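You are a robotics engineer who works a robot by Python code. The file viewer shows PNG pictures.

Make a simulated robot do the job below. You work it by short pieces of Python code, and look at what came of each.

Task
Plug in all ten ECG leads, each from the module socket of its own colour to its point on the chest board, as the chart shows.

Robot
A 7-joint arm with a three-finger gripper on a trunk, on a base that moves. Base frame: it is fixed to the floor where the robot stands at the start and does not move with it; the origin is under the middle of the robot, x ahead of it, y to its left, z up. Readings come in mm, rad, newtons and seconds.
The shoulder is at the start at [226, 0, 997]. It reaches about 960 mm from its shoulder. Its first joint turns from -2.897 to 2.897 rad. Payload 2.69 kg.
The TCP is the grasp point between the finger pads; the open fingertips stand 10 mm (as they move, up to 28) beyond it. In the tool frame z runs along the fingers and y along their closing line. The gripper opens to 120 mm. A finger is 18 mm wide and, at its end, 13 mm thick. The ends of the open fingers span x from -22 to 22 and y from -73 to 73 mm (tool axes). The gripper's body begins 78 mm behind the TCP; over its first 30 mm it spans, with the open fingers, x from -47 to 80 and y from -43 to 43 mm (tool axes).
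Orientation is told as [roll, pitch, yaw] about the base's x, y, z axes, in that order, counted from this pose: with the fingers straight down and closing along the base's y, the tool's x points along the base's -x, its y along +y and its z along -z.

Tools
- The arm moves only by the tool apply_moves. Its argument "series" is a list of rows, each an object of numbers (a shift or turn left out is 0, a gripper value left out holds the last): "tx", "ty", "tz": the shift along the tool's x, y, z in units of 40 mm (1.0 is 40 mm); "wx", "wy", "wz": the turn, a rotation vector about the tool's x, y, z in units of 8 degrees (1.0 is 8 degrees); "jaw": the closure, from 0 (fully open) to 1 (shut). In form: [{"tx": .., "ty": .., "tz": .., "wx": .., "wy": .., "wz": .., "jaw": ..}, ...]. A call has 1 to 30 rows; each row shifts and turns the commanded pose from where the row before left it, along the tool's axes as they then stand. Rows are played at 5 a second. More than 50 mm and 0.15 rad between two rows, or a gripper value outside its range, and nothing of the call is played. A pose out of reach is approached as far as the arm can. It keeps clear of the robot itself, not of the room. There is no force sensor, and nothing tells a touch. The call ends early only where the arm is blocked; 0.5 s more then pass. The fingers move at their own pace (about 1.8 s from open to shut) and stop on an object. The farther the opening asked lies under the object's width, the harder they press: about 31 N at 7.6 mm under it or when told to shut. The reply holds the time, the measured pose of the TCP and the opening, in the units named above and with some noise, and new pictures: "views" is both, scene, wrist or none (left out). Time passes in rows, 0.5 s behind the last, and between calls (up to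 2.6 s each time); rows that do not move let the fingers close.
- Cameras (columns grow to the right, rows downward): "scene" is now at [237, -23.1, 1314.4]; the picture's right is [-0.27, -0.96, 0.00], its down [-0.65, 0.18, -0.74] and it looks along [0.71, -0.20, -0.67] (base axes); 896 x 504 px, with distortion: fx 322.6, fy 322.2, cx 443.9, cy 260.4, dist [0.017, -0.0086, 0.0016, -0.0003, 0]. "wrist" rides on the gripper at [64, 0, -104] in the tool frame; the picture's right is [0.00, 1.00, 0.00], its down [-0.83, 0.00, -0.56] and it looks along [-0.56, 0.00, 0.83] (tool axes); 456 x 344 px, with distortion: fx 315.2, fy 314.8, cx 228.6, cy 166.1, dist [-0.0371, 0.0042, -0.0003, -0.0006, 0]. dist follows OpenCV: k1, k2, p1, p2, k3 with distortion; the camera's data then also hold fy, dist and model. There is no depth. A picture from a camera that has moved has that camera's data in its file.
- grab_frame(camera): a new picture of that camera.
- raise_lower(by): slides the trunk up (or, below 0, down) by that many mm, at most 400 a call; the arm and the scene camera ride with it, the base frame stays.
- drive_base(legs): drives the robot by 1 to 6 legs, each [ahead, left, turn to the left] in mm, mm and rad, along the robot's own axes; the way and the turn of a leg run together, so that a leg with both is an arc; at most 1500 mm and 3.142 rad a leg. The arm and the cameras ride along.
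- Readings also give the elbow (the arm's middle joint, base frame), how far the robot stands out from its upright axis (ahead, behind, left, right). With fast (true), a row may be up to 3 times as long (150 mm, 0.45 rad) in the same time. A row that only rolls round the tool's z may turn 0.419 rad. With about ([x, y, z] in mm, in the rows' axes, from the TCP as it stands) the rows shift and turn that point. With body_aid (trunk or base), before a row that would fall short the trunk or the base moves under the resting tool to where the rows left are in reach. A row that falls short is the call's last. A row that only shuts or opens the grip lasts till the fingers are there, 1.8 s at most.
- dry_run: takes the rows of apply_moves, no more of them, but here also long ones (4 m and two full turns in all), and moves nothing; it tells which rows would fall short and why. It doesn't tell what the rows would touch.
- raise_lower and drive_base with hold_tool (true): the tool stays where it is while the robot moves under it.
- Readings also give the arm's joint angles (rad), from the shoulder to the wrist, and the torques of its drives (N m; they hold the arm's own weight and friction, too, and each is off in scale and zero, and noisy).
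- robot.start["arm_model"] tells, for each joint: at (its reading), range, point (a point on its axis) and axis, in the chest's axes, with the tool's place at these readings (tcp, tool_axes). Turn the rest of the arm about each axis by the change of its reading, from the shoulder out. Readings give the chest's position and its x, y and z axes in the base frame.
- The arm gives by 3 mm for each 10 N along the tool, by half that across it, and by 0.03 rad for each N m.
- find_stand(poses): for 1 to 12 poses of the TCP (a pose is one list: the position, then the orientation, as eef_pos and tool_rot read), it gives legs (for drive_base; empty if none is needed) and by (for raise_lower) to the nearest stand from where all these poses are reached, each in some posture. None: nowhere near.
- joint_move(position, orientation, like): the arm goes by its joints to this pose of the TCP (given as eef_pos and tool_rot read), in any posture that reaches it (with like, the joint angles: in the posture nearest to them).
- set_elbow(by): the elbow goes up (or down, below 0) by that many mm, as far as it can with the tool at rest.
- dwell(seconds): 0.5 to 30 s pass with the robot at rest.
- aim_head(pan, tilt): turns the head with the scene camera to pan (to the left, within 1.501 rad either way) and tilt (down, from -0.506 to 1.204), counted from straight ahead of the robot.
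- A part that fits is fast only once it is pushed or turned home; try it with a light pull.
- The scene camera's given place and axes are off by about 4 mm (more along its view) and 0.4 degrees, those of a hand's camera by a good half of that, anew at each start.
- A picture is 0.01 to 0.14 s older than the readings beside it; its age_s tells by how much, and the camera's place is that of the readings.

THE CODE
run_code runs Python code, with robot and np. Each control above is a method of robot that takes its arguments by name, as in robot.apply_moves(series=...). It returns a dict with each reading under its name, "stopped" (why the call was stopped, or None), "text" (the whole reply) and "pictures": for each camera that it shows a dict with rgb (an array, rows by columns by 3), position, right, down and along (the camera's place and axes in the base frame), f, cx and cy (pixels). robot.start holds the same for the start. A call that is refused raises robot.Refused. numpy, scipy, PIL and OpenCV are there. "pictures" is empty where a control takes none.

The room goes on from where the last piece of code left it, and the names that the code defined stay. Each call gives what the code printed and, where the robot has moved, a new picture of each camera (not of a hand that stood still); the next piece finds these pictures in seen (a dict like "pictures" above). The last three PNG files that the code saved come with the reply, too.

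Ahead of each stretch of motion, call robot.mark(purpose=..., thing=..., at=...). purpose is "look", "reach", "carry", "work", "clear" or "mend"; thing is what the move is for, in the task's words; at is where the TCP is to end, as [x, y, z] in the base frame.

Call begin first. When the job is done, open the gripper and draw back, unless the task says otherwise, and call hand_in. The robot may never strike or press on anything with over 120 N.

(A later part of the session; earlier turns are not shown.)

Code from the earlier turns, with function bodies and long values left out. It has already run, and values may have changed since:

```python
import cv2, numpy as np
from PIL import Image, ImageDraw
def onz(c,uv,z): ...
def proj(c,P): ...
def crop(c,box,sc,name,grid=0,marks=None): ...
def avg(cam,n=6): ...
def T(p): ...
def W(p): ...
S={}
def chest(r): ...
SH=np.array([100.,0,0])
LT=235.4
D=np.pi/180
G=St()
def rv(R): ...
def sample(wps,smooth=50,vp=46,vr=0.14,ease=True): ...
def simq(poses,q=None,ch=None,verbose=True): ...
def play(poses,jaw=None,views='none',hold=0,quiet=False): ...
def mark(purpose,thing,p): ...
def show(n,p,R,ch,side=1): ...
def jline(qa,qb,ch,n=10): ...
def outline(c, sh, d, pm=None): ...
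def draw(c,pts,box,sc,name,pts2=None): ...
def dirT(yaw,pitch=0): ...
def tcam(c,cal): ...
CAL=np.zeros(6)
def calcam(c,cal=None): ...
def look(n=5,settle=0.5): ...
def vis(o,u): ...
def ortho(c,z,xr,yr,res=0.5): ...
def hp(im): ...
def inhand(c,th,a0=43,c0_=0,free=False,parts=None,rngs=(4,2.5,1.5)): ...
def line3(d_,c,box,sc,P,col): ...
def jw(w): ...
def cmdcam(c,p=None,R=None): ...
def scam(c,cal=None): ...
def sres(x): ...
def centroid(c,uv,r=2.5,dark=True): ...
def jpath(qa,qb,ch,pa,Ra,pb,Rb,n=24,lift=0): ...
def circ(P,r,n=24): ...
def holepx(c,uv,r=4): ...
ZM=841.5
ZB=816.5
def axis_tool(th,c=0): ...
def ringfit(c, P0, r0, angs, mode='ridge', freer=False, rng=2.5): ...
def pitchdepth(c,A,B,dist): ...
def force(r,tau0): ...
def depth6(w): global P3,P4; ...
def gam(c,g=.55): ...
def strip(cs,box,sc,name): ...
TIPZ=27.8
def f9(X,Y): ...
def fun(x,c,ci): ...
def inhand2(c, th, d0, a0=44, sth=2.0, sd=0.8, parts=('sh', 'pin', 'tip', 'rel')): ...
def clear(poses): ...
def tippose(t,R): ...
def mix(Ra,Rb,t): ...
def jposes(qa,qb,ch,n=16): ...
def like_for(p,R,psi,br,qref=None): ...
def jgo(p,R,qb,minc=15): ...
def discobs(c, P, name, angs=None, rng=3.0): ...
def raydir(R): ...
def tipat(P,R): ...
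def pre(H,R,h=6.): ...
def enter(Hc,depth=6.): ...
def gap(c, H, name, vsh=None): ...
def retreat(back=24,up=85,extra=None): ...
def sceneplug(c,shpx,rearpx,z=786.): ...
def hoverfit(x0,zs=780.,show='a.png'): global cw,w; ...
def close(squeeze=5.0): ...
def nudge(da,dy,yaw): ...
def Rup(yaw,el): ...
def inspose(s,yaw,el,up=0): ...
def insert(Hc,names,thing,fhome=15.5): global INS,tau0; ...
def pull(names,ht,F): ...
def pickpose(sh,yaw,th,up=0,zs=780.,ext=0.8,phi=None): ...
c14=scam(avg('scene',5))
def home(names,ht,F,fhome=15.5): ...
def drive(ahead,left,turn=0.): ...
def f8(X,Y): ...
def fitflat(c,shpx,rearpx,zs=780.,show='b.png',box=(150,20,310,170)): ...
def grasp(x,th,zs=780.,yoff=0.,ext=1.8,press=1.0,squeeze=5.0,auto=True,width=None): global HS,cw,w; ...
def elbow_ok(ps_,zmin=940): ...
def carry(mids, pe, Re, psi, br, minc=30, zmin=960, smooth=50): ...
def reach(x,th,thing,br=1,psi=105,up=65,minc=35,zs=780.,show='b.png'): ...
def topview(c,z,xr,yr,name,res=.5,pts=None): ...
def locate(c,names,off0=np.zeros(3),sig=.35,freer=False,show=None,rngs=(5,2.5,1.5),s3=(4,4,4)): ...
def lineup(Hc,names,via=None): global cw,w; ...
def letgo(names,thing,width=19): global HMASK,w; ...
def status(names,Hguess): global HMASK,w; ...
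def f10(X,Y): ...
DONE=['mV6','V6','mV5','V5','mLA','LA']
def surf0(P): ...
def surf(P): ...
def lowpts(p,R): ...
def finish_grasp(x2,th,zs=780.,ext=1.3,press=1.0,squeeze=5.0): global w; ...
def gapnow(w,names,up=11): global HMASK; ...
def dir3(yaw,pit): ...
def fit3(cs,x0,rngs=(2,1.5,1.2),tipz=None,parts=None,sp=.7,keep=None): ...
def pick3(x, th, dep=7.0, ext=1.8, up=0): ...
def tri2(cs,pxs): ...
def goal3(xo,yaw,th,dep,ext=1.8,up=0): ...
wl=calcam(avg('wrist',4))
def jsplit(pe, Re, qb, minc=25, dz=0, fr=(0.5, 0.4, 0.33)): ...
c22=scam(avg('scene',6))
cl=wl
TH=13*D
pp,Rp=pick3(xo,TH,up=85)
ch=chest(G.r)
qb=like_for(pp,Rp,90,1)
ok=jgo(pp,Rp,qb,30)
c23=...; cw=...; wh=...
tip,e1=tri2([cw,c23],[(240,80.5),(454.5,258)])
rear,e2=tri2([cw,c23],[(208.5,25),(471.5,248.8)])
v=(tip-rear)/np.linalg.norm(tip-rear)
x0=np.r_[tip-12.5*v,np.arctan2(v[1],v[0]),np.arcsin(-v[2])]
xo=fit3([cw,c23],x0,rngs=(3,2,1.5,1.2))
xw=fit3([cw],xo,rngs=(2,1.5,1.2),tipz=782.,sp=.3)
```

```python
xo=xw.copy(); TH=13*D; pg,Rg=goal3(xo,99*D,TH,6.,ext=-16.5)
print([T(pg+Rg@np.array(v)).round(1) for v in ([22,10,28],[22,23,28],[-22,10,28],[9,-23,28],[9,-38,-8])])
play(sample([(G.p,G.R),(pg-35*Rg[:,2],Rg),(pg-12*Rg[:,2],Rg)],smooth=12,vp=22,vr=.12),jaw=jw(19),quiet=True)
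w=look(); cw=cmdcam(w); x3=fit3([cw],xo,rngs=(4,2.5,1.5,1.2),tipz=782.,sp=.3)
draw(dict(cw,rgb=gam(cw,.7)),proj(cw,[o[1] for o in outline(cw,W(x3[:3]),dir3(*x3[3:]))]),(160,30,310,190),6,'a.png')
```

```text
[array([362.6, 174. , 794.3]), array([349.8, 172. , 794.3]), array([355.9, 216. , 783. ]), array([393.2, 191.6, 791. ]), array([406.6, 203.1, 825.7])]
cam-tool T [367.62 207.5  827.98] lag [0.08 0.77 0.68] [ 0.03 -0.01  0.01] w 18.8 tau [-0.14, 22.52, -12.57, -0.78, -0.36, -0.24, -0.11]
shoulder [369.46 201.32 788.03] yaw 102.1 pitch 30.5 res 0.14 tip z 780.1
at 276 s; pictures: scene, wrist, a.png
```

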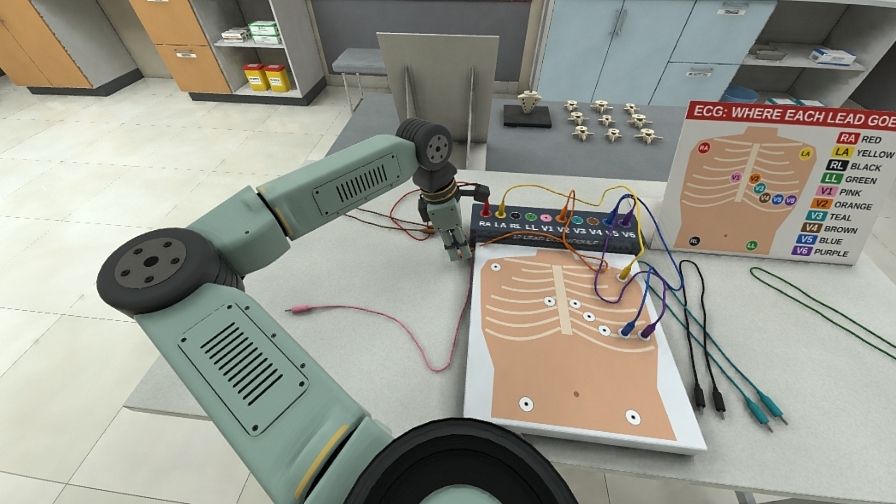

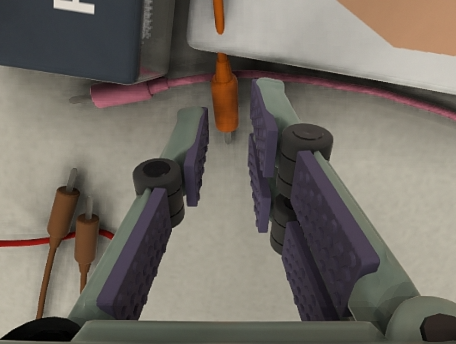

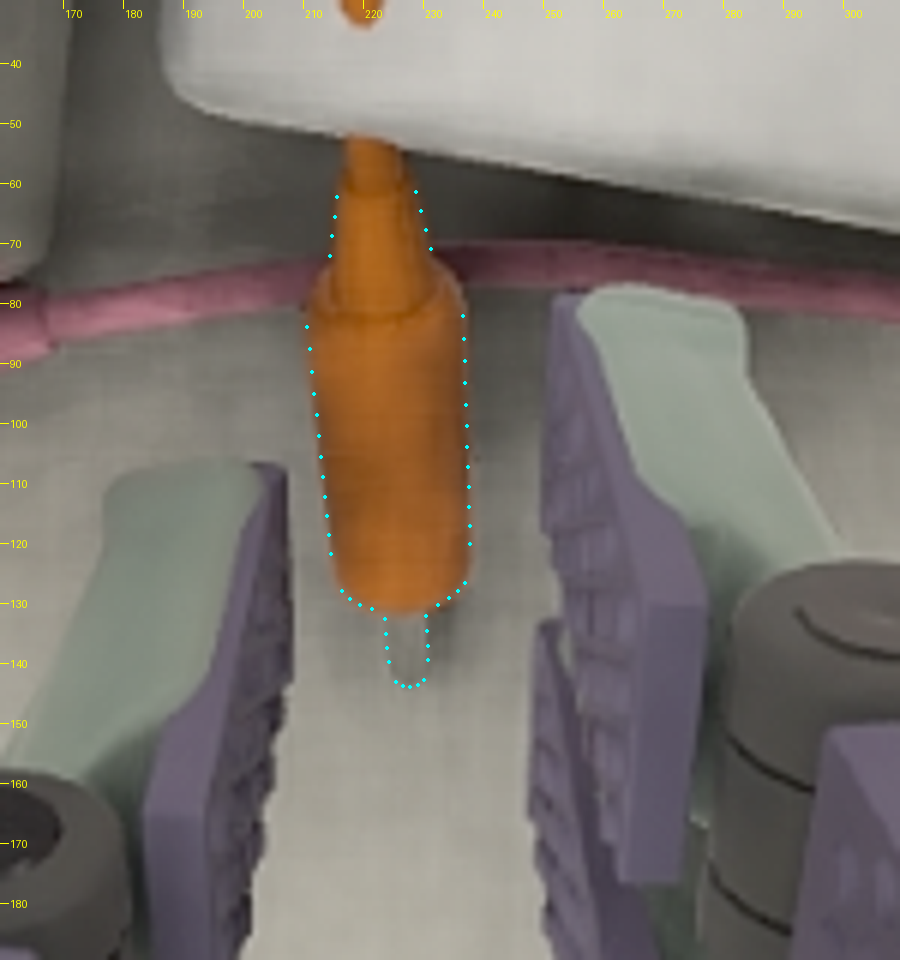

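```python
pg=pg+(W(x3[:3])-W(xo[:3]))*[1,1,0]; tau0=np.array(G.r['joint torques'])
play([(pg-5*Rg[:,2],Rg),(pg,Rg)],quiet=True); ok=close(7.0); print('F',force(G.r,tau0).round(1))
if ok:
    dv=dirT(104*D); mark('work','orange lead, board end: draw the plug from the wall',pg+24*dv)
    play([(pg+4*dv+[0,0,2],Rg),(pg+12*dv+[0,0,2.5],Rg),(pg+20*dv+[0,0,1.5],Rg),(pg+24*dv,Rg)],quiet=True)
    w1_=look(4); play([(G.p,G.R)],jaw=jw(18),quiet=True); w=look(); cw=cmdcam(w)
    x0=x3.copy(); x0[:3]=T(W(x3[:3])+24*dv); x0[3]=99*D; x4=fit3([cw],x0,rngs=(5,3,1.5,1.2),tipz=782.,sp=.3)
    draw(dict(cw,rgb=gam(cw,.7)),proj(cw,[o[1] for o in outline(cw,W(x4[:3]),dir3(*x4[3:]))]),(160,30,310,190),6,'a.png')
```

```text
width 11.9
F [ 0.1 -0.1 -0.3]
cam-tool T [365.23 228.24 815.68] lag [ 1.45  1.3  -0.03] [-0.14 -0.    0.14] w 11.9 tau [-0.16, 22.3, -12.3, -0.53, -0.39, -0.2, -0.04]
cam-tool T [365.23 228.22 815.68] lag [ 1.44  1.28 -0.03] [-0.15 -0.    0.14] w 17.9 tau [0.42, 22.3, -12.76, -0.46, -0.38, -0.18, -0.11]
shoulder [364.32 224.02 787.73] yaw 99.0 pitch 28.5 res 0.15 tip z 780.1
at 281 s; pictures: scene, wrist, a.png
```

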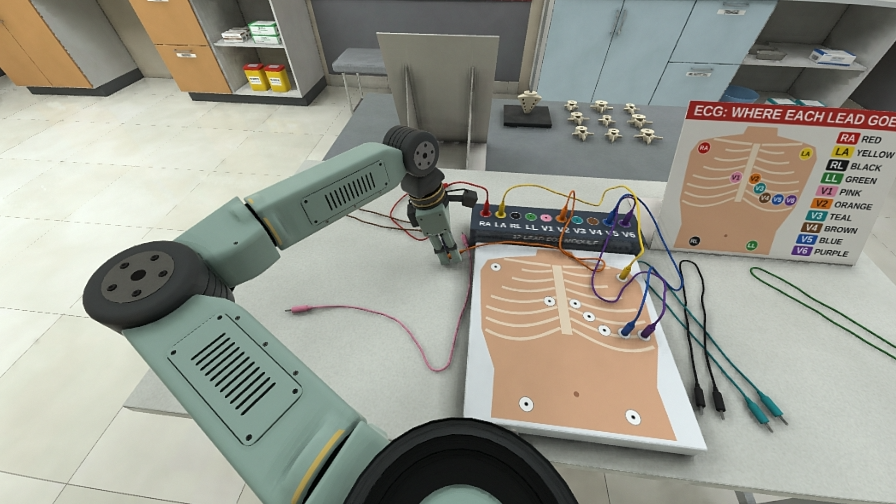

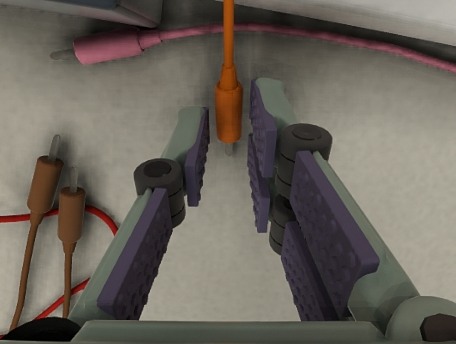

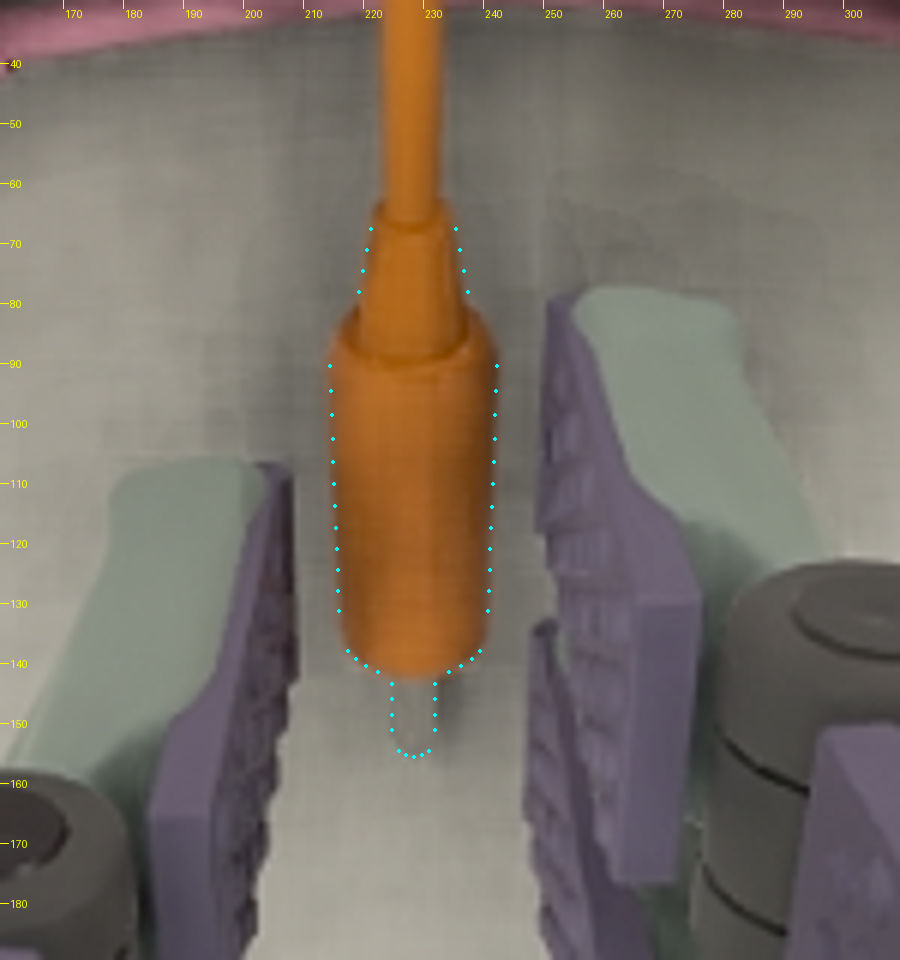

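```python
TH=13.5*D; pg,Rg=goal3(x4,99*D,TH,11.,ext=1.6); mark('reach','orange lead, board end',pg)
print([T(pg+Rg@np.array(v)).round(1) for v in ([22,23,28],[-22,10,28],[9,-23,28],[9,-38,-8])])
play(sample([(G.p,G.R),(pg,Rg)],vp=7,ease=False),quiet=True); w=look(4); cw=cmdcam(w); x5=fit3([cw],x4,rngs=(4,2.5,1.5,1.2),tipz=782.,sp=.3)
mid=G.R.T@(W(x5[:3])-13.3*dir3(*x5[3:])-G.p); dd=np.array([-np.cos(TH),0,np.sin(TH)]); e_=(mid-[22,0,TIPZ])@dd+13.3-44*np.cos(TH); print('mid',mid,'ext',e_)
if .7<e_<4 and close():
    wl=look(4); HS=inhand2(wl,x5[4]-x4[4]+TH,11,a0=45,sd=.6,sth=1.5); t=tcam(wl,CAL)
    draw(dict(t,rgb=gam(wl,.7)),proj(t,[o[1] for o in outline(t,HS['sh'],HS['d'])]),(180,70,280,200),6,'a.png')
    ch=chest(G.r)
    for yaw in (-10,-25,-40,-55,-70): show('V2 %d'%yaw,*inspose(S['V2'],yaw*D,14.5*D,50),ch); show('  down',*inspose(S['V2'],yaw*D,14.5*D,-14),ch)
```

```text
[array([348.5, 176.7, 799.1]), array([354.7, 220.7, 787.7]), array([392. , 196.3, 795.7]), array([405.4, 207.8, 830.5])]
cam-tool T [367.61 209.72 819.62] lag [ 0.82  1.3  -0.79] [0.09 0.05 0.13] w 18.3 tau [0.08, 21.63, -12.46, -0.26, -0.29, -0.24, -0.09]
shoulder [364.21 224.24 787.93] yaw 99.2 pitch 29.3 res 0.15 tip z 780.2
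mid [-11.017   0.036  23.946] ext 1.7207099100373426
width 11.8
cam-tool T [367.59 209.81 819.62] lag [ 0.8   1.39 -0.79] [0.09 0.05 0.13] w 11.8 tau [-0.01, 22.29, -12.85, -0.34, -0.31, -0.23, -0.11]
a 45.31 (corner 42.76) y -0.69 yaw -1.80 th 13.6 d 10.80 res 0.11 tip [-37.865  -1.124  31.183]
V2 -10      -- | -- |
  down      -- | -- |
V2 -25      -- | -- |
  down      -- | -- |
V2 -40      -- | -- |
  down      -- | -- |
V2 -55      -- | -- |
  down      -- | -- |
V2 -70      psi 105 [-1.4   1.79  1.74  2.53 -0.21  0.1   1.79] m 0.03 ez 1068 | psi 100 [-1.41  1.71  1.71  2.53 -2.55 -0.12 -2.14] m 0.03 ez 1040 |
  down      psi 105 [-1.34  1.71  1.95  2.49 -0.79  0.1   2.57] m 0.07 ez 1032 | psi 105 [-1.34  1.71  1.95  2.49  2.35 -0.1  -0.57] m 0.07 ez 1032 |
at 285 s; pictures: scene, wrist, a.png
```

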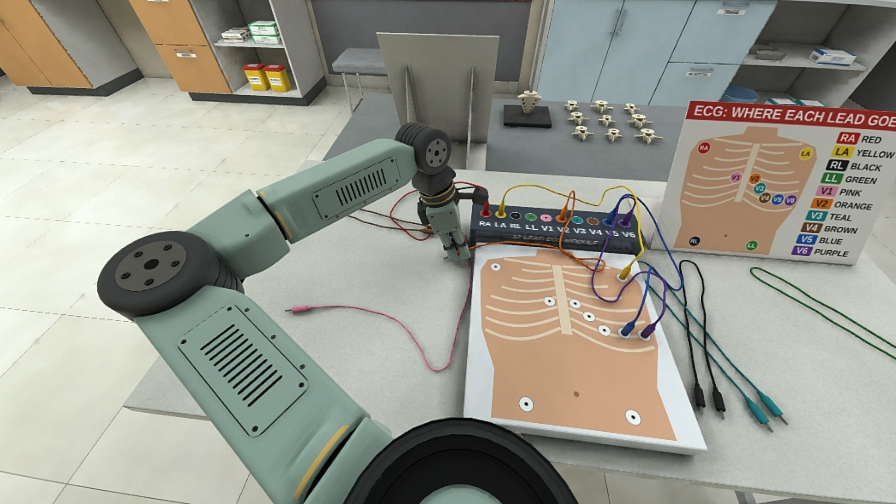

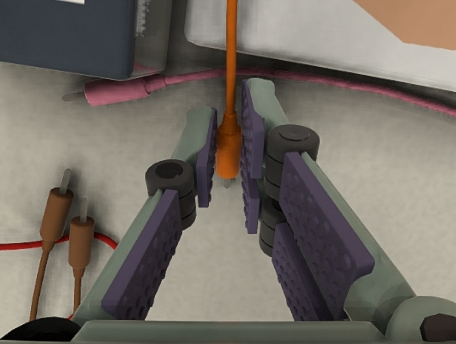

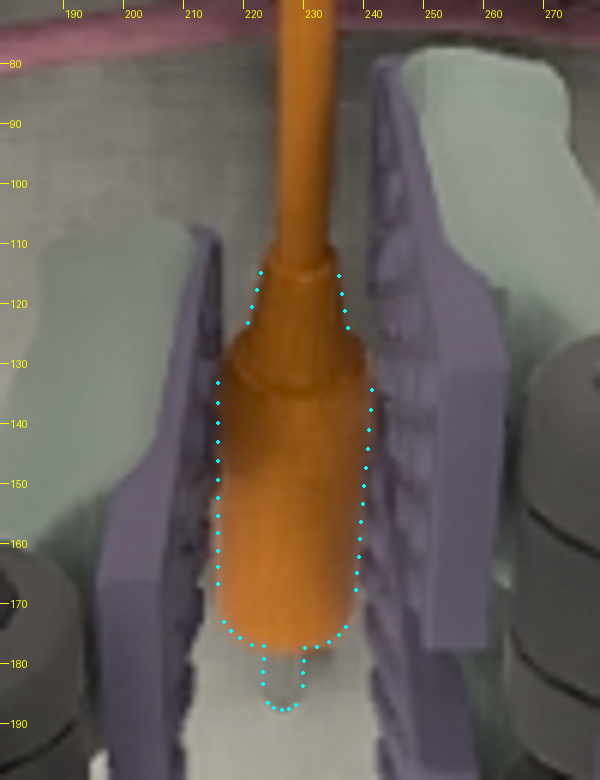

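```python
ch=chest(G.r)
for yaw in (-80,-90,-100): show('V2 %d'%yaw,*inspose(S['V2'],yaw*D,14.5*D,50),ch); show('  down',*inspose(S['V2'],yaw*D,14.5*D,-14),ch)
pe,Re=inspose(S['V2'],-90*D,14.5*D,50); qb=like_for(pe,Re,105,1)
p1=G.p-30*G.R[:,2]+[0,0,5]
m2=tippose([355,170,880],mix(G.R,Re,.25)); m3=tippose([320,30,935],mix(G.R,Re,.8))
ps_=sample([(G.p,G.R),(p1,G.R),m2,m3],smooth=40); q=simq(ps_); print(clear(ps_[3:])); jline(q,qb,ch,5)
ps2=sample([(G.p,G.R),(p1,G.R),m2,m3,(pe+[0,0,25],Re),(pe,Re)],smooth=40); q2=simq(ps2)
```

```text
V2 -80      psi 105 [-1.35  1.79  1.74  2.4  -0.03  0.35  1.64] m 0.17 ez 1066 | psi 95 [-1.37  1.62  1.67  2.4  -2.69 -0.38 -1.95] m 0.17 ez 1011 |
  down      psi 105 [-1.3   1.7   1.92  2.37 -0.06  0.32  1.85] m 0.20 ez 1030 | psi 115 [-1.24  1.85  2.    2.37  2.58 -0.37 -0.83] m 0.20 ez 1081 |
V2 -90      psi 105 [-1.27  1.78  1.75  2.26  0.01  0.58  1.64] m 0.30 ez 1063 | psi 85 [-1.3   1.46  1.6   2.26 -2.56 -0.67 -2.02] m 0.30 ez 955 |
  down      psi 105 [-1.23  1.69  1.9   2.23  0.04  0.55  1.77] m 0.33 ez 1028 | psi 85 [-1.31  1.39  1.75  2.23 -2.5  -0.65 -1.9 ] m 0.33 ez 924 |
V2 -100     psi 100 [-1.19  1.69  1.71  2.13  0.15  0.8   1.55] m 0.44 ez 1034 | psi 80 [-1.2   1.39  1.54  2.13 -2.57 -0.91 -1.97] m 0.29 ez 931 |
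  down      psi 105 [-1.14  1.68  1.89  2.1   0.08  0.76  1.76] m 0.47 ez 1025 | psi 85 [-1.21  1.39  1.71  2.1  -2.6  -0.86 -1.79] m 0.26 ez 925 |
ok 8 q [-1.13   1.405  1.206  2.009  0.867  1.096  0.686] psi 70 min margin 0.46 min elbow z 948
72.4
0.0 [321.  16. 970.] [ 0.02 -0.89 -0.45] [ 0.05 -0.45  0.89] wrist [ 316.  251. 1088.]
0.2 [290.  -6. 964.] [-0.07 -0.92 -0.4 ] [-0.01 -0.4   0.92] wrist [ 308.  235. 1068.]
0.4 [268. -22. 956.] [-0.11 -0.93 -0.34] [-0.04 -0.34  0.94] wrist [ 297.  224. 1045.]
0.6 [254. -30. 944.] [-0.12 -0.95 -0.29] [-0.03 -0.29  0.96] wrist [ 285.  220. 1020.]
0.8 [250. -32. 928.] [-0.08 -0.96 -0.25] [-0.   -0.25  0.97] wrist [270. 222. 995.]
1.0 [252. -27. 904.] [ 0.   -0.97 -0.25] [ 0.03 -0.25  0.97] wrist [252. 228. 970.]
ok 11 q [-1.275  1.098  1.415  2.264  1.008  0.936  0.762] psi 62 min margin 0.3 min elbow z 836
at 285 s; pictures: none, as the robot has not moved
```

```python
mark('carry','orange lead, board end',inspose(S['V2'],-90*D,14.5*D,0)[0])
ok=carry([(p1,G.R),m2,m3],pe,Re,105,1,zmin=935,smooth=40); print(ok)
if ok:
    names=['V2','V1','V3','V4']; w=look(); HS=inhand2(w,13.8*D,10.8,a0=45,sd=.5,sth=1.); cw=cmdcam(w); Hc,_=locate(cw,names,np.zeros(3),show='b.png')
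```

```text
ok 8 q [-1.13   1.405  1.206  2.009  0.867  1.096  0.686] psi 70 min margin 0.46 min elbow z 948
clear 54.4 50.6 qb [-1.269  1.777  1.747  2.264  0.008  0.576  1.639]
t 287.2 T [319.7  42.  982.7] err [-0.59  1.01 -0.13] [ 0.1   0.09 -0.09] w 11.8 q [-1.115, 1.374, 1.178, 2.005, 0.899, 1.131, 0.663] tau [-0.51, 19.59, -11.93, 0.68, -1.12, -0.9, -0.1] elbow [ 77. 475. 939.]
t 289.3 T [252.   -0.  910.3] err [ 0.08 -0.58 -0.68] [ 0.05 -0.09 -0.06] w 11.8 q [-1.262, 1.794, 1.761, 2.26, -0.033, 0.578, 1.682] stopped None
True
cam-tool T [253.47  -0.29 910.4 ] lag [ 1.52 -0.86 -0.58] [-0.04  0.14 -0.13] w 11.8 tau [0.26, 15.87, -11.09, -0.51, -1.23, 0.18, -0.16]
a 45.26 (corner 42.88) y -0.46 yaw -1.48 th 13.0 d 10.43 res 0.16 tip [-37.782  -0.813  30.849]
shift [-0.84  0.53  1.24] pts [48, 34, 0, 0] own 0.16 res 0.06
at 290 s; pictures: scene, wrist, b.png
```

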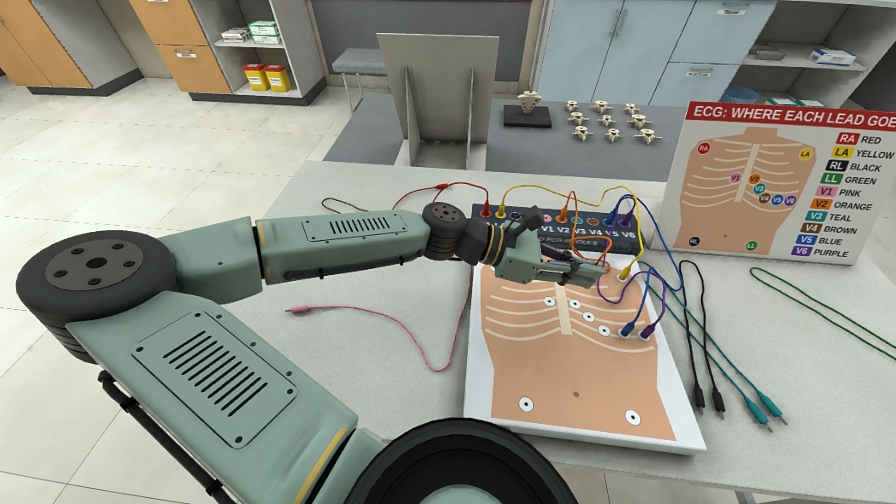

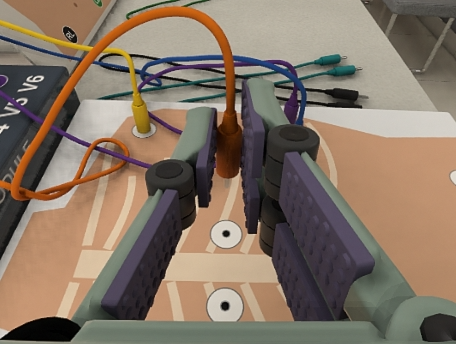

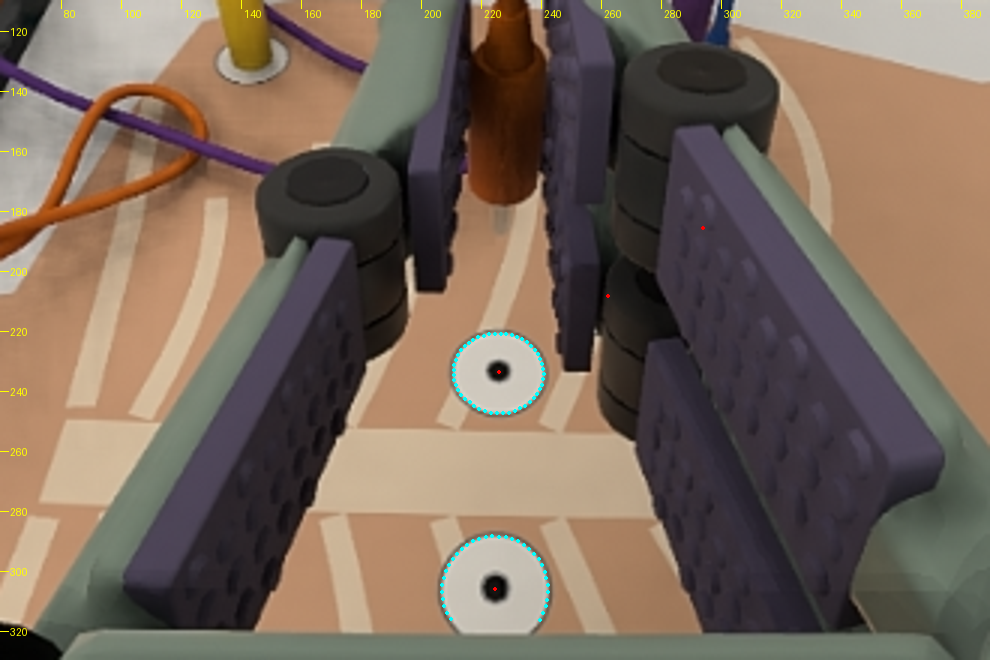

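```python
HS['tip']=np.array([-37.82,-0.95,31.0]); names=['V2','V1']; Hc=lineup(Hc,names)
crop(gam(w,.8),(205,165,250,210),16,'a.png',grid=5,marks=proj(cw,[Hc,G.p+G.R@HS['tip']]))
```

```text
cam-tool T [250.74   7.46 868.8 ] lag [-0.7   0.74  0.68] [-0.04  0.16  0.  ] w 11.8 tau [-0.26, 16.42, -11.31, 0.63, -1.21, 0.2, -0.11]
shift [-1.01  0.5   0.73] pts [12, 48] own 0.25 res 0.04
hole-tip [-0.3  -5.58 -6.51]
at 293 s; pictures: scene, wrist, b.png, a.png
```

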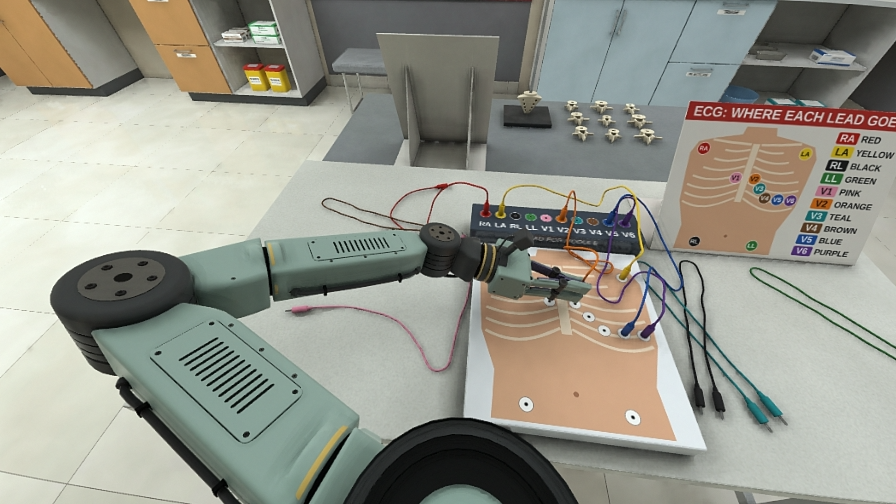

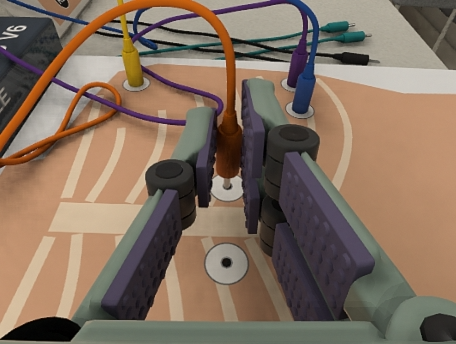

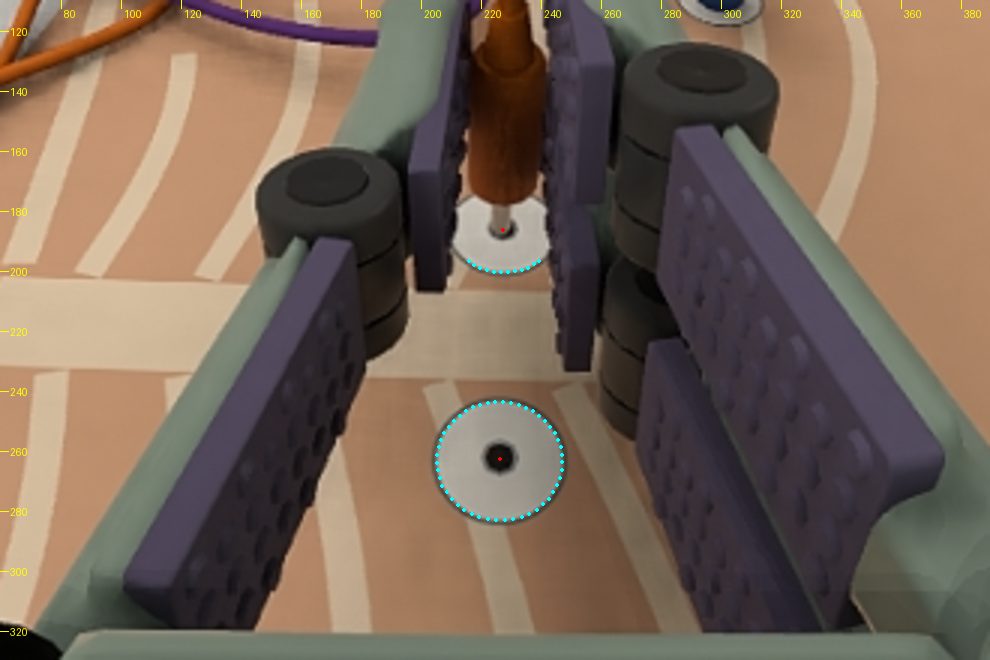

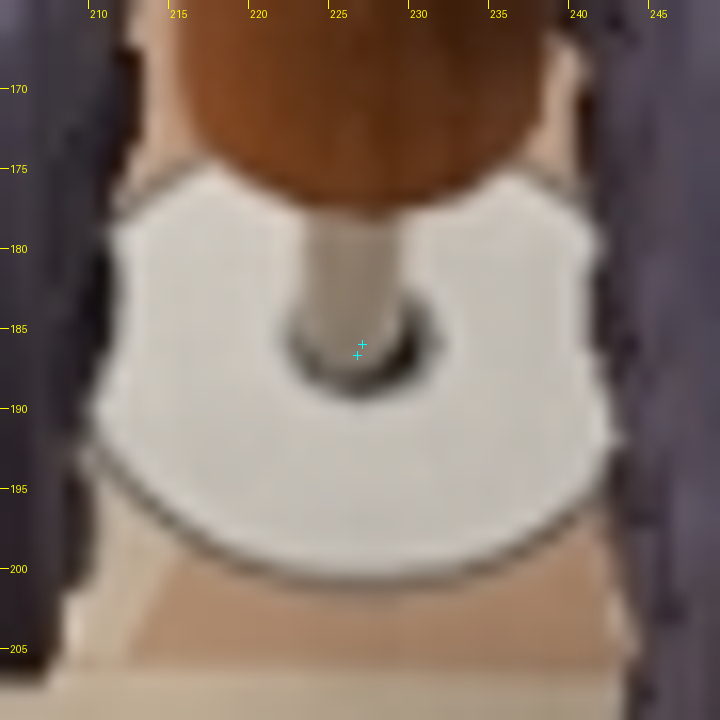

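```python
ok=insert(Hc,names,'orange lead, board end'); print(ok)
if ok: letgo(names,'orange lead, board end'); DONE.append('V2')
strip(INS,(200,100,260,205),5,'a.png')
c24=scam(avg('scene',6)); crop(c24,(300,165,500,255),7,'b.png',grid=10)
```

```text
cam-tool T [250.04   0.94 855.11] lag [-1.09 -0.    0.49] [-0.19  0.05  0.  ] w 11.8 tau [0.35, 17.51, -10.46, 1.03, -0.66, 0.25, -0.18]
shift [-1.81  1.05  1.42] pts [10, 48] own 0.39 res 0.04
   hole-tip [0.29 1.05 7.14] F [0.8 0.7 3.4]
lean [-0.3  1.5]
cam-tool T [250.12   0.59 846.22] lag [-0.83 -1.16  3.56] [-0.73  0.1  -0.19] w 11.8 tau [-0.42, 18.99, -5.78, -0.25, 0.76, -0.01, -0.08]
shift [-1.69  0.54  0.69] pts [7, 48] own 0.33 res 0.04
   hole-tip [ 0.44  1.1  15.09] F [ 2.3 -2.8 13.3]
cam-tool T [251.56   1.51 845.19] lag [0.03 0.36 4.38] [-0.91  0.01 -0.14] w 11.8 tau [-0.74, 18.67, -4.06, 0.15, 1.73, -0.19, -0.17]
shift [-0.24  1.36 -0.27] pts [7, 48] own 0.33 res 0.05
   hole-tip [ 0.38  1.13 15.1 ] F [ 3.3 -2.7 19. ]
cam-tool T [250.71   0.66 847.17] lag [-0.83 -0.49  0.03] [-0.22  0.2  -0.17] w 11.8 tau [-0.93, 18.25, -10.89, 0.41, -0.9, 0.07, -0.1]
shift [-1.29  1.09  1.61] pts [6, 48] own 0.49 res 0.04
   hole-tip [ 0.33  1.13 15.25] F [ 0.1 -1.9  1.3]
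cam-tool T [251.15   0.26 847.38] lag [-0.39 -0.89 -1.24] [ 0.11  0.32 -0.19] w 11.8 tau [-1.52, 17.64, -13.87, 0.43, -1.97, 0.15, -0.09]
shift [-0.92  0.82  1.69] pts [8, 48] own 0.46 res 0.04
   hole-tip [ 0.38  1.01 15.23] F [-1.2 -2.4 -6.5]
pull -6.5 gave -0.13
True
cam-tool T [252.1    0.58 848.55] lag [ 0.57 -0.57 -0.07] [-0.01  0.25  0.3 ] w 18.7 tau [-0.47, 16.75, -11.16, 1.24, -1.14, 0.23, -0.18]
shift [-0.71 -0.06  0.91] pts [31, 48] own 0.4 res 0.06
gap 0.55
at 301 s; pictures: scene, wrist, a.png, b.png
```

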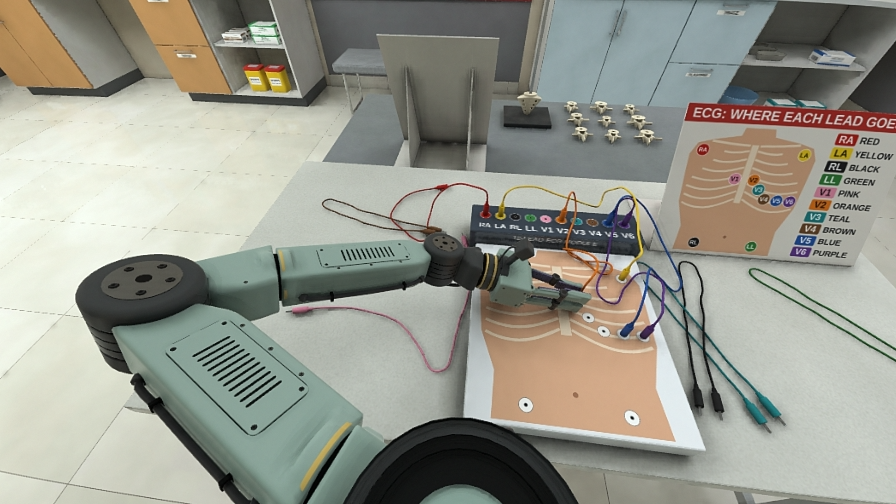

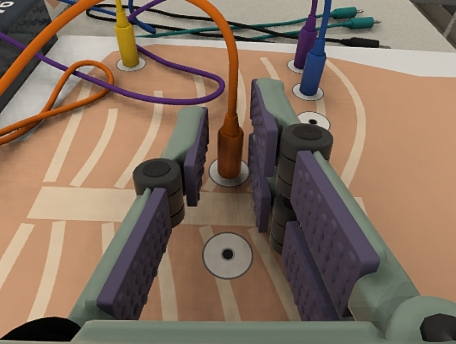

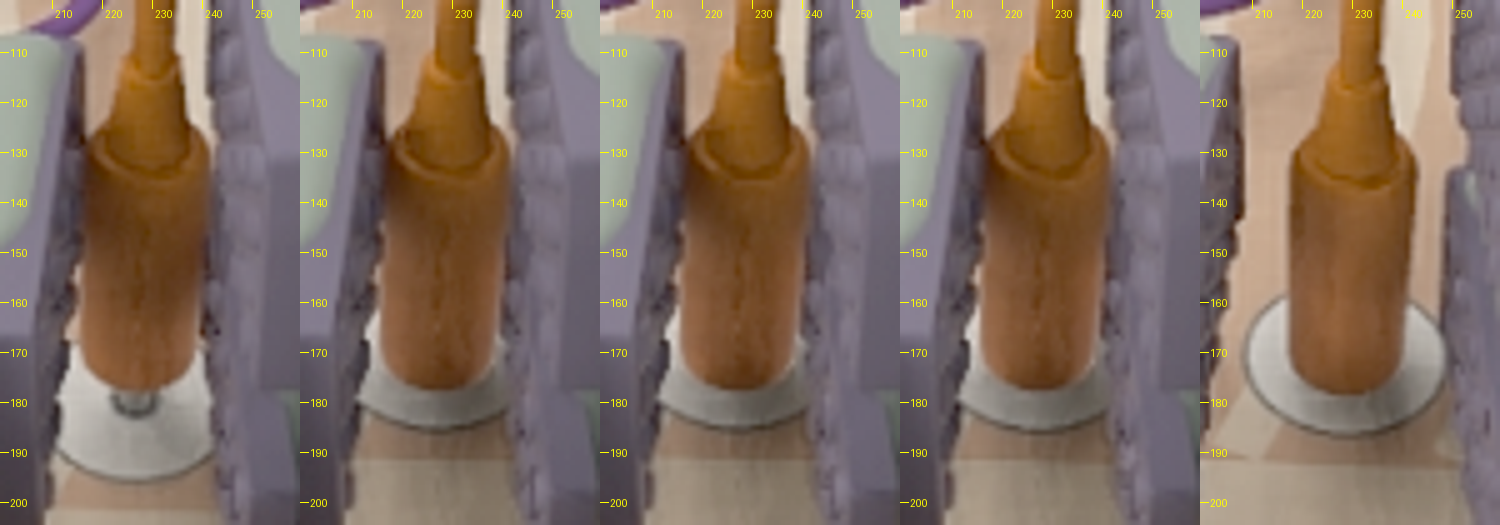

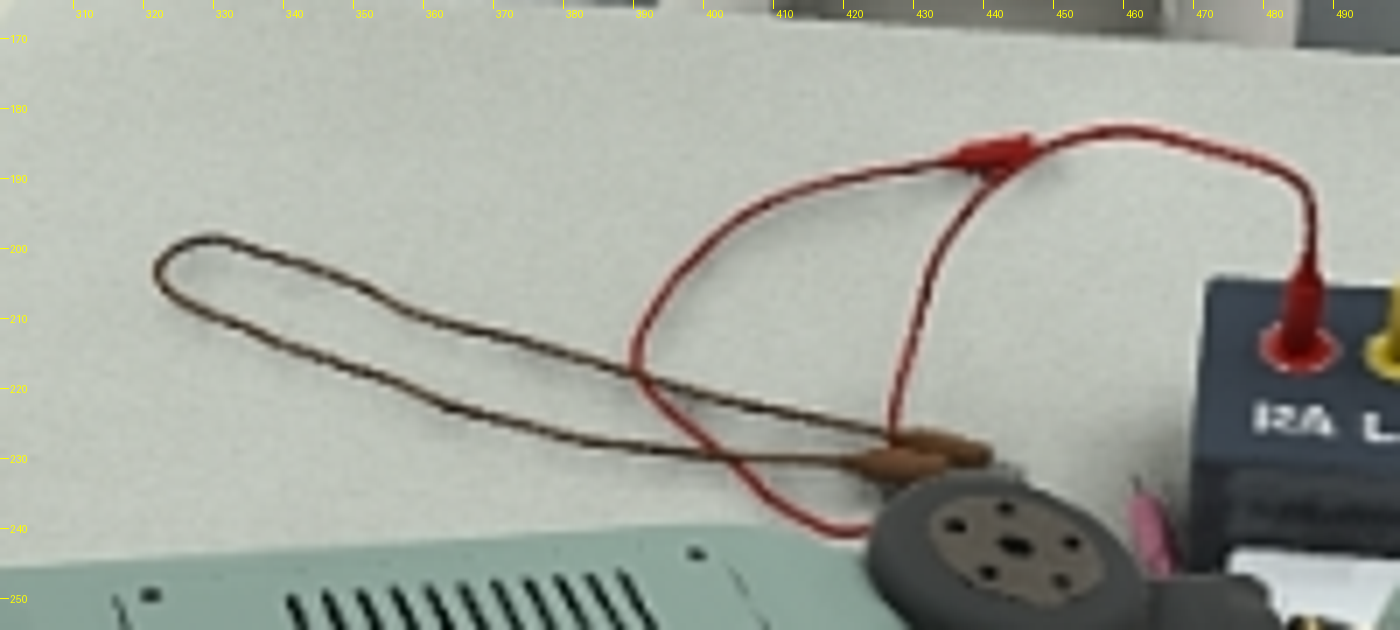

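```python
print(T(wl['position']).round(),T(wh['position']).round())
topview(wl,788,(380,500),(200,330),'a.png',res=.15)
topview(c24,783,(380,680),(150,600),'b.png',res=.35)
```

```text
[373. 174. 936.] [ 368.  191. 1023.]
at 301 s; pictures: a.png, b.png
```

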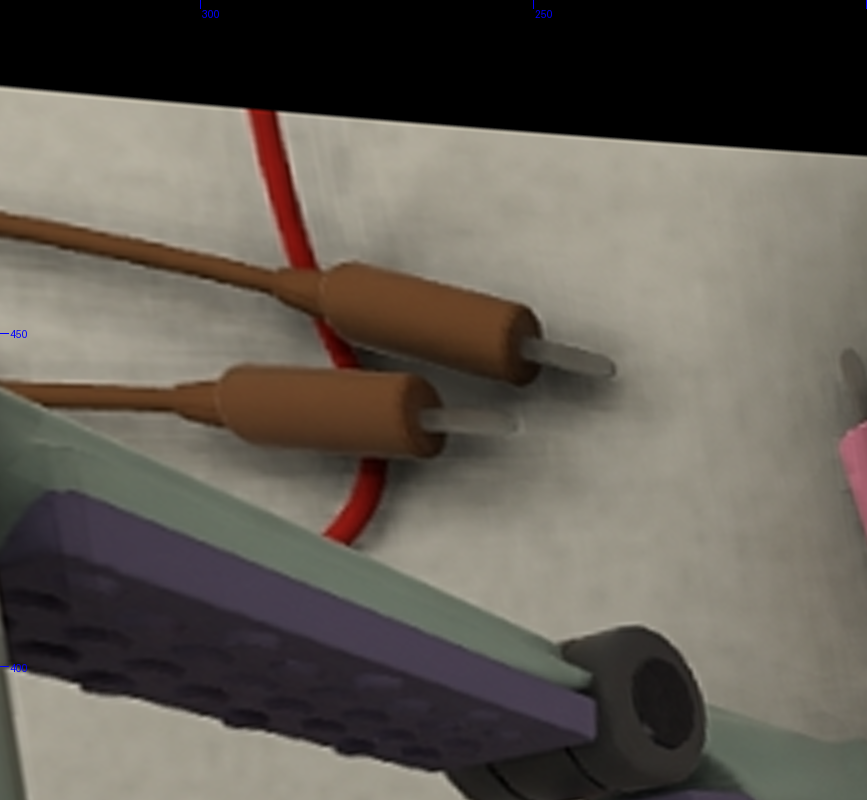

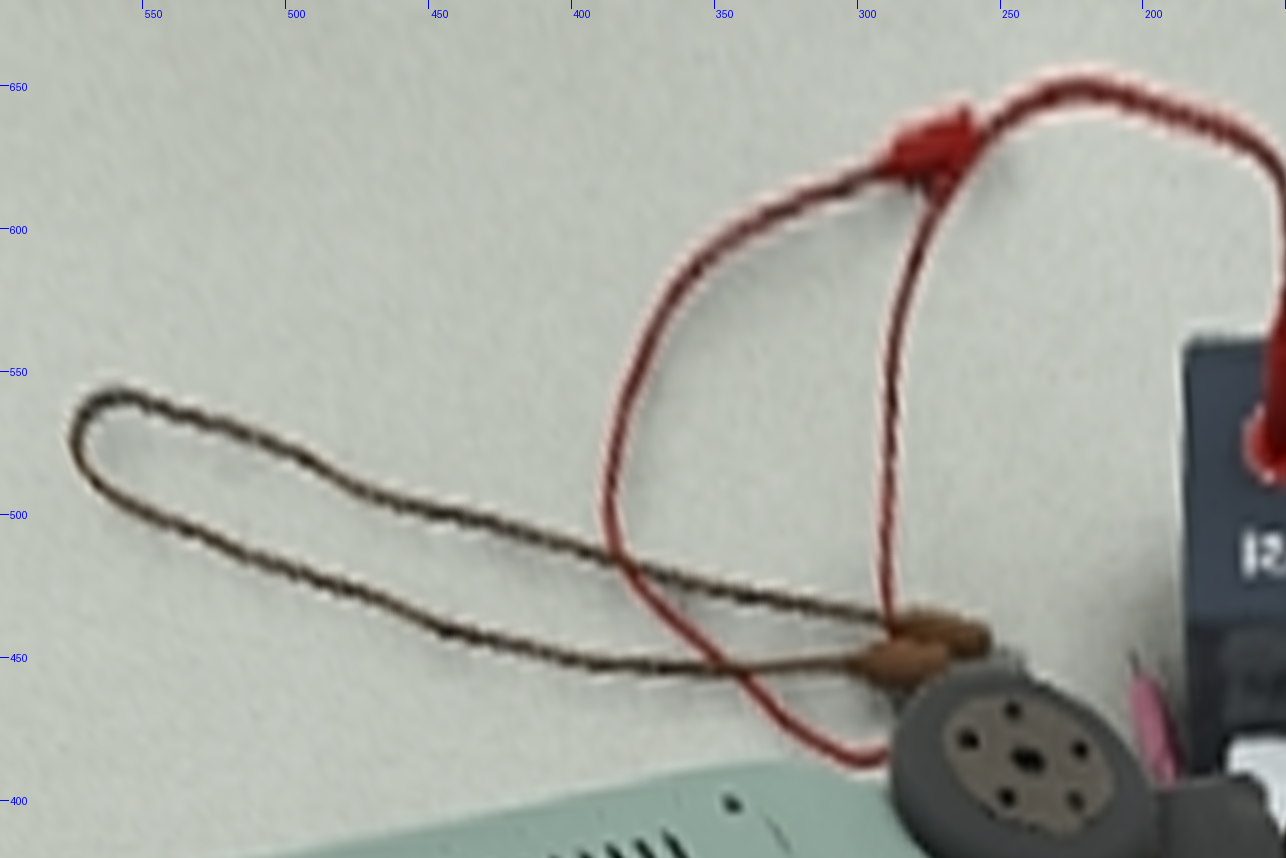

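```python
crop(c24,(420,172,470,200),20,'a.png',grid=5)
xr=sceneplug(c24,(446.5,185.3),(436,186.8)); ch=chest(G.r)
for yaw in (-70,-60,-50):
    PHI=3.5*D; pp,Rp=pickpose(xr[:2],yaw*D,9*D); print(yaw,np.linalg.norm(pp-LT*Rp[:,2]-ch[0]-ch[1]@SH).round()); show('pick',pp,Rp,ch); show('hover',pp+[0,0,65],Rp,ch)
print(G.r['stands out'])
```

```text
plug [629.3 255.4] yaw -66.4 res 0.38
-70 720.0
pick        psi 105 [-0.39  1.68  1.82  0.39  1.17  1.47 -1.9 ] m 0.36 ez 1030 | psi 105 [-0.39  1.68  1.82  0.39 -1.97 -1.47  1.24] m 0.36 ez 1030 |
hover       -- | -- |
-60 710.0
pick        psi 95 [-0.48  1.65  1.64  0.58  1.38  1.46 -2.19] m 0.51 ez 1027 | psi 95 [-0.48  1.65  1.64  0.58 -1.76 -1.46  0.95] m 0.51 ez 1027 |
hover       psi 95 [-0.43  1.74  1.62  0.47  1.35  1.56 -2.14] m 0.43 ez 1058 | psi 95 [-0.43  1.74  1.62  0.47 -1.79 -1.56  1.  ] m 0.43 ez 1058 |
-50 701.0
pick        psi 95 [-0.53  1.66  1.63  0.7   1.41  1.44 -2.43] m 0.51 ez 1029 | psi 95 [-0.53  1.66  1.63  0.7  -1.73 -1.44  0.71] m 0.51 ez 1029 |
hover       psi 90 [-0.49  1.72  1.52  0.61  1.46  1.56 -2.4 ] m 0.45 ez 1053 | psi 90 [-0.49  1.72  1.52  0.61 -1.68 -1.56  0.74] m 0.45 ez 1053 |
[640.0, 306.0, 401.0, 306.0]
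at 301 s; pictures: a.png
```

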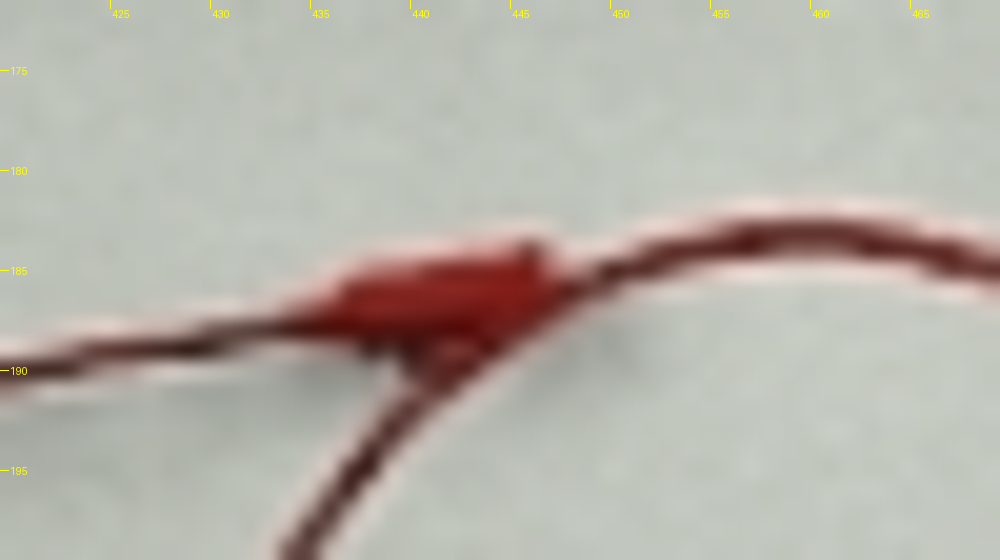

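```python
retreat(back=24,up=75); ch=chest(G.r); TH=8*D; PHI=3.5*D
xr=np.array([629,257,-60*D]); pp,Rp=pickpose(xr[:2],xr[2],TH,up=60); qb=like_for(pp,Rp,95,-1); print(qb)
jline(np.array(G.r['joint angles']),qb,ch,10)
```

```text
[-0.418  1.731  1.623  0.452 -1.774 -1.566  1.006]
0.0 [252.  14. 928.] [ 0.   -0.97 -0.25] [ 0.03 -0.25  0.97] wrist [252. 269. 995.]
0.1 [389.  33. 958.] [ 0.32 -0.93 -0.18] [ 0.18 -0.13  0.97] wrist [ 305.  278. 1006.]
0.2 [512.  78. 983.] [ 0.6  -0.79 -0.14] [0.3  0.06 0.95] wrist [ 354.  285. 1020.]
0.3 [613. 141. 998.] [ 0.81 -0.57 -0.14] [0.35 0.29 0.89] wrist [ 400.  291. 1034.]
0.4 [685. 211. 998.] [ 0.93 -0.32 -0.19] [0.34 0.52 0.78] wrist [ 441.  295. 1049.]
0.5 [727. 276. 982.] [ 0.95 -0.09 -0.31] [0.27 0.73 0.63] wrist [ 478.  299. 1063.]
0.6 [741. 325. 952.] [ 0.88  0.09 -0.47] [0.14 0.88 0.44] wrist [ 509.  301. 1075.]
0.7 [731. 350. 916.] [ 0.74  0.18 -0.65] [-0.02  0.97  0.25] wrist [ 536.  302. 1086.]
0.8 [703. 349. 880.] [ 0.55  0.18 -0.82] [-0.19  0.98  0.08] wrist [ 558.  302. 1095.]
0.9 [664. 322. 853.] [ 0.34  0.08 -0.94] [-0.35  0.94 -0.05] wrist [ 574.  302. 1100.]
1.0 [618. 277. 843.] [ 0.12 -0.09 -0.99] [-0.49  0.86 -0.14] wrist [ 586.  300. 1103.]
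at 302 s; pictures: scene, wrist
```

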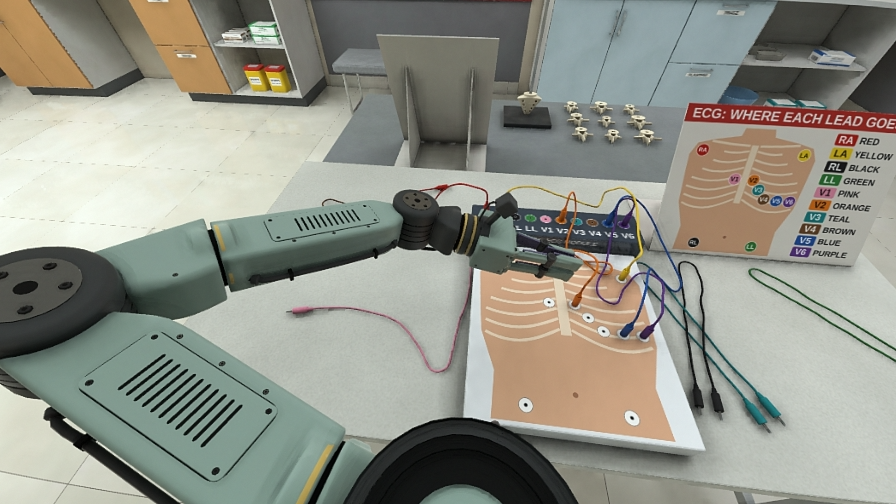

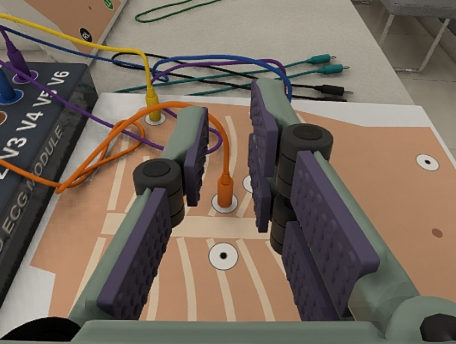

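```python
ims=[np.array(crop(c,b,4,None,grid=20)) for c,b in ((c14,(300,10,500,190)),(c24,(350,10,550,190)))]
Image.fromarray(np.hstack(ims)).save('a.png'); print(T(onz(c24,(440,169),780)),T(onz(c24,(308,161),780)))
```

```text
[717.271 289.091 780.   ] [715.254 691.306 780.   ]
at 302 s; pictures: a.png
```

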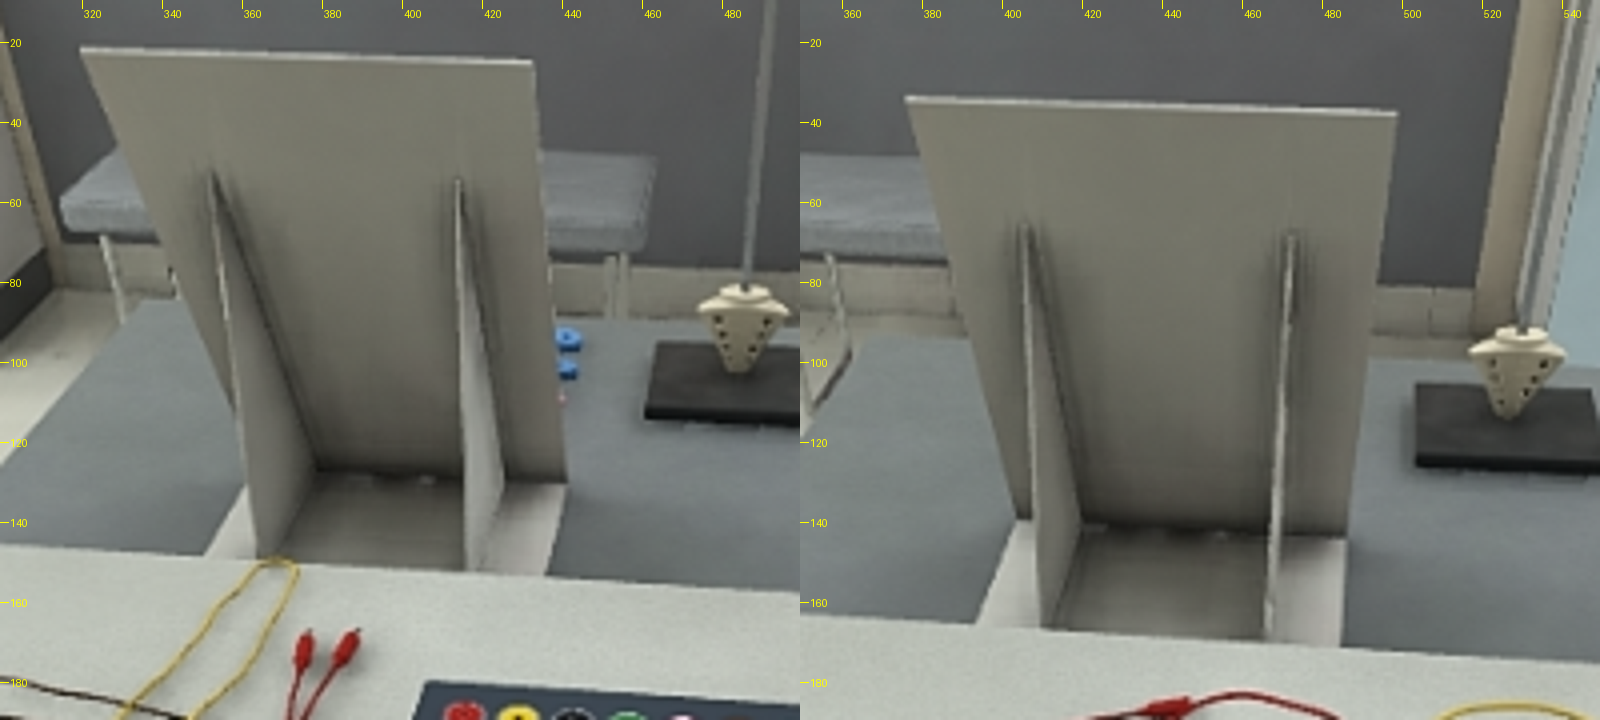

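```python
for a,b in (((319.5,21.5),(375.5,33.5)),((432,24.5),(498,37.5)),((441,130),(486,143.5)),((352.5,53),(405,65.5)),((414,55),(472,67.5))):
    print(tri2([c14,c24],[a,b]))
```

```text
(array([ 824.975,  459.852, 1084.177]), array([-0.01,  0.06,  0.01, -0.05]))
(array([ 818.653,  157.529, 1085.404]), array([-0.06,  0.3 ,  0.05, -0.28]))
(array([976.239, 157.609, 727.726]), array([-0.  ,  0.01,  0.  , -0.01]))
(array([ 871.045,  402.79 , 1000.251]), array([ 0.02, -0.09, -0.02,  0.09]))
(array([ 859.746,  217.551, 1004.615]), array([ 0.07, -0.29, -0.06,  0.27]))
at 302 s; pictures: none, as the robot has not moved
```

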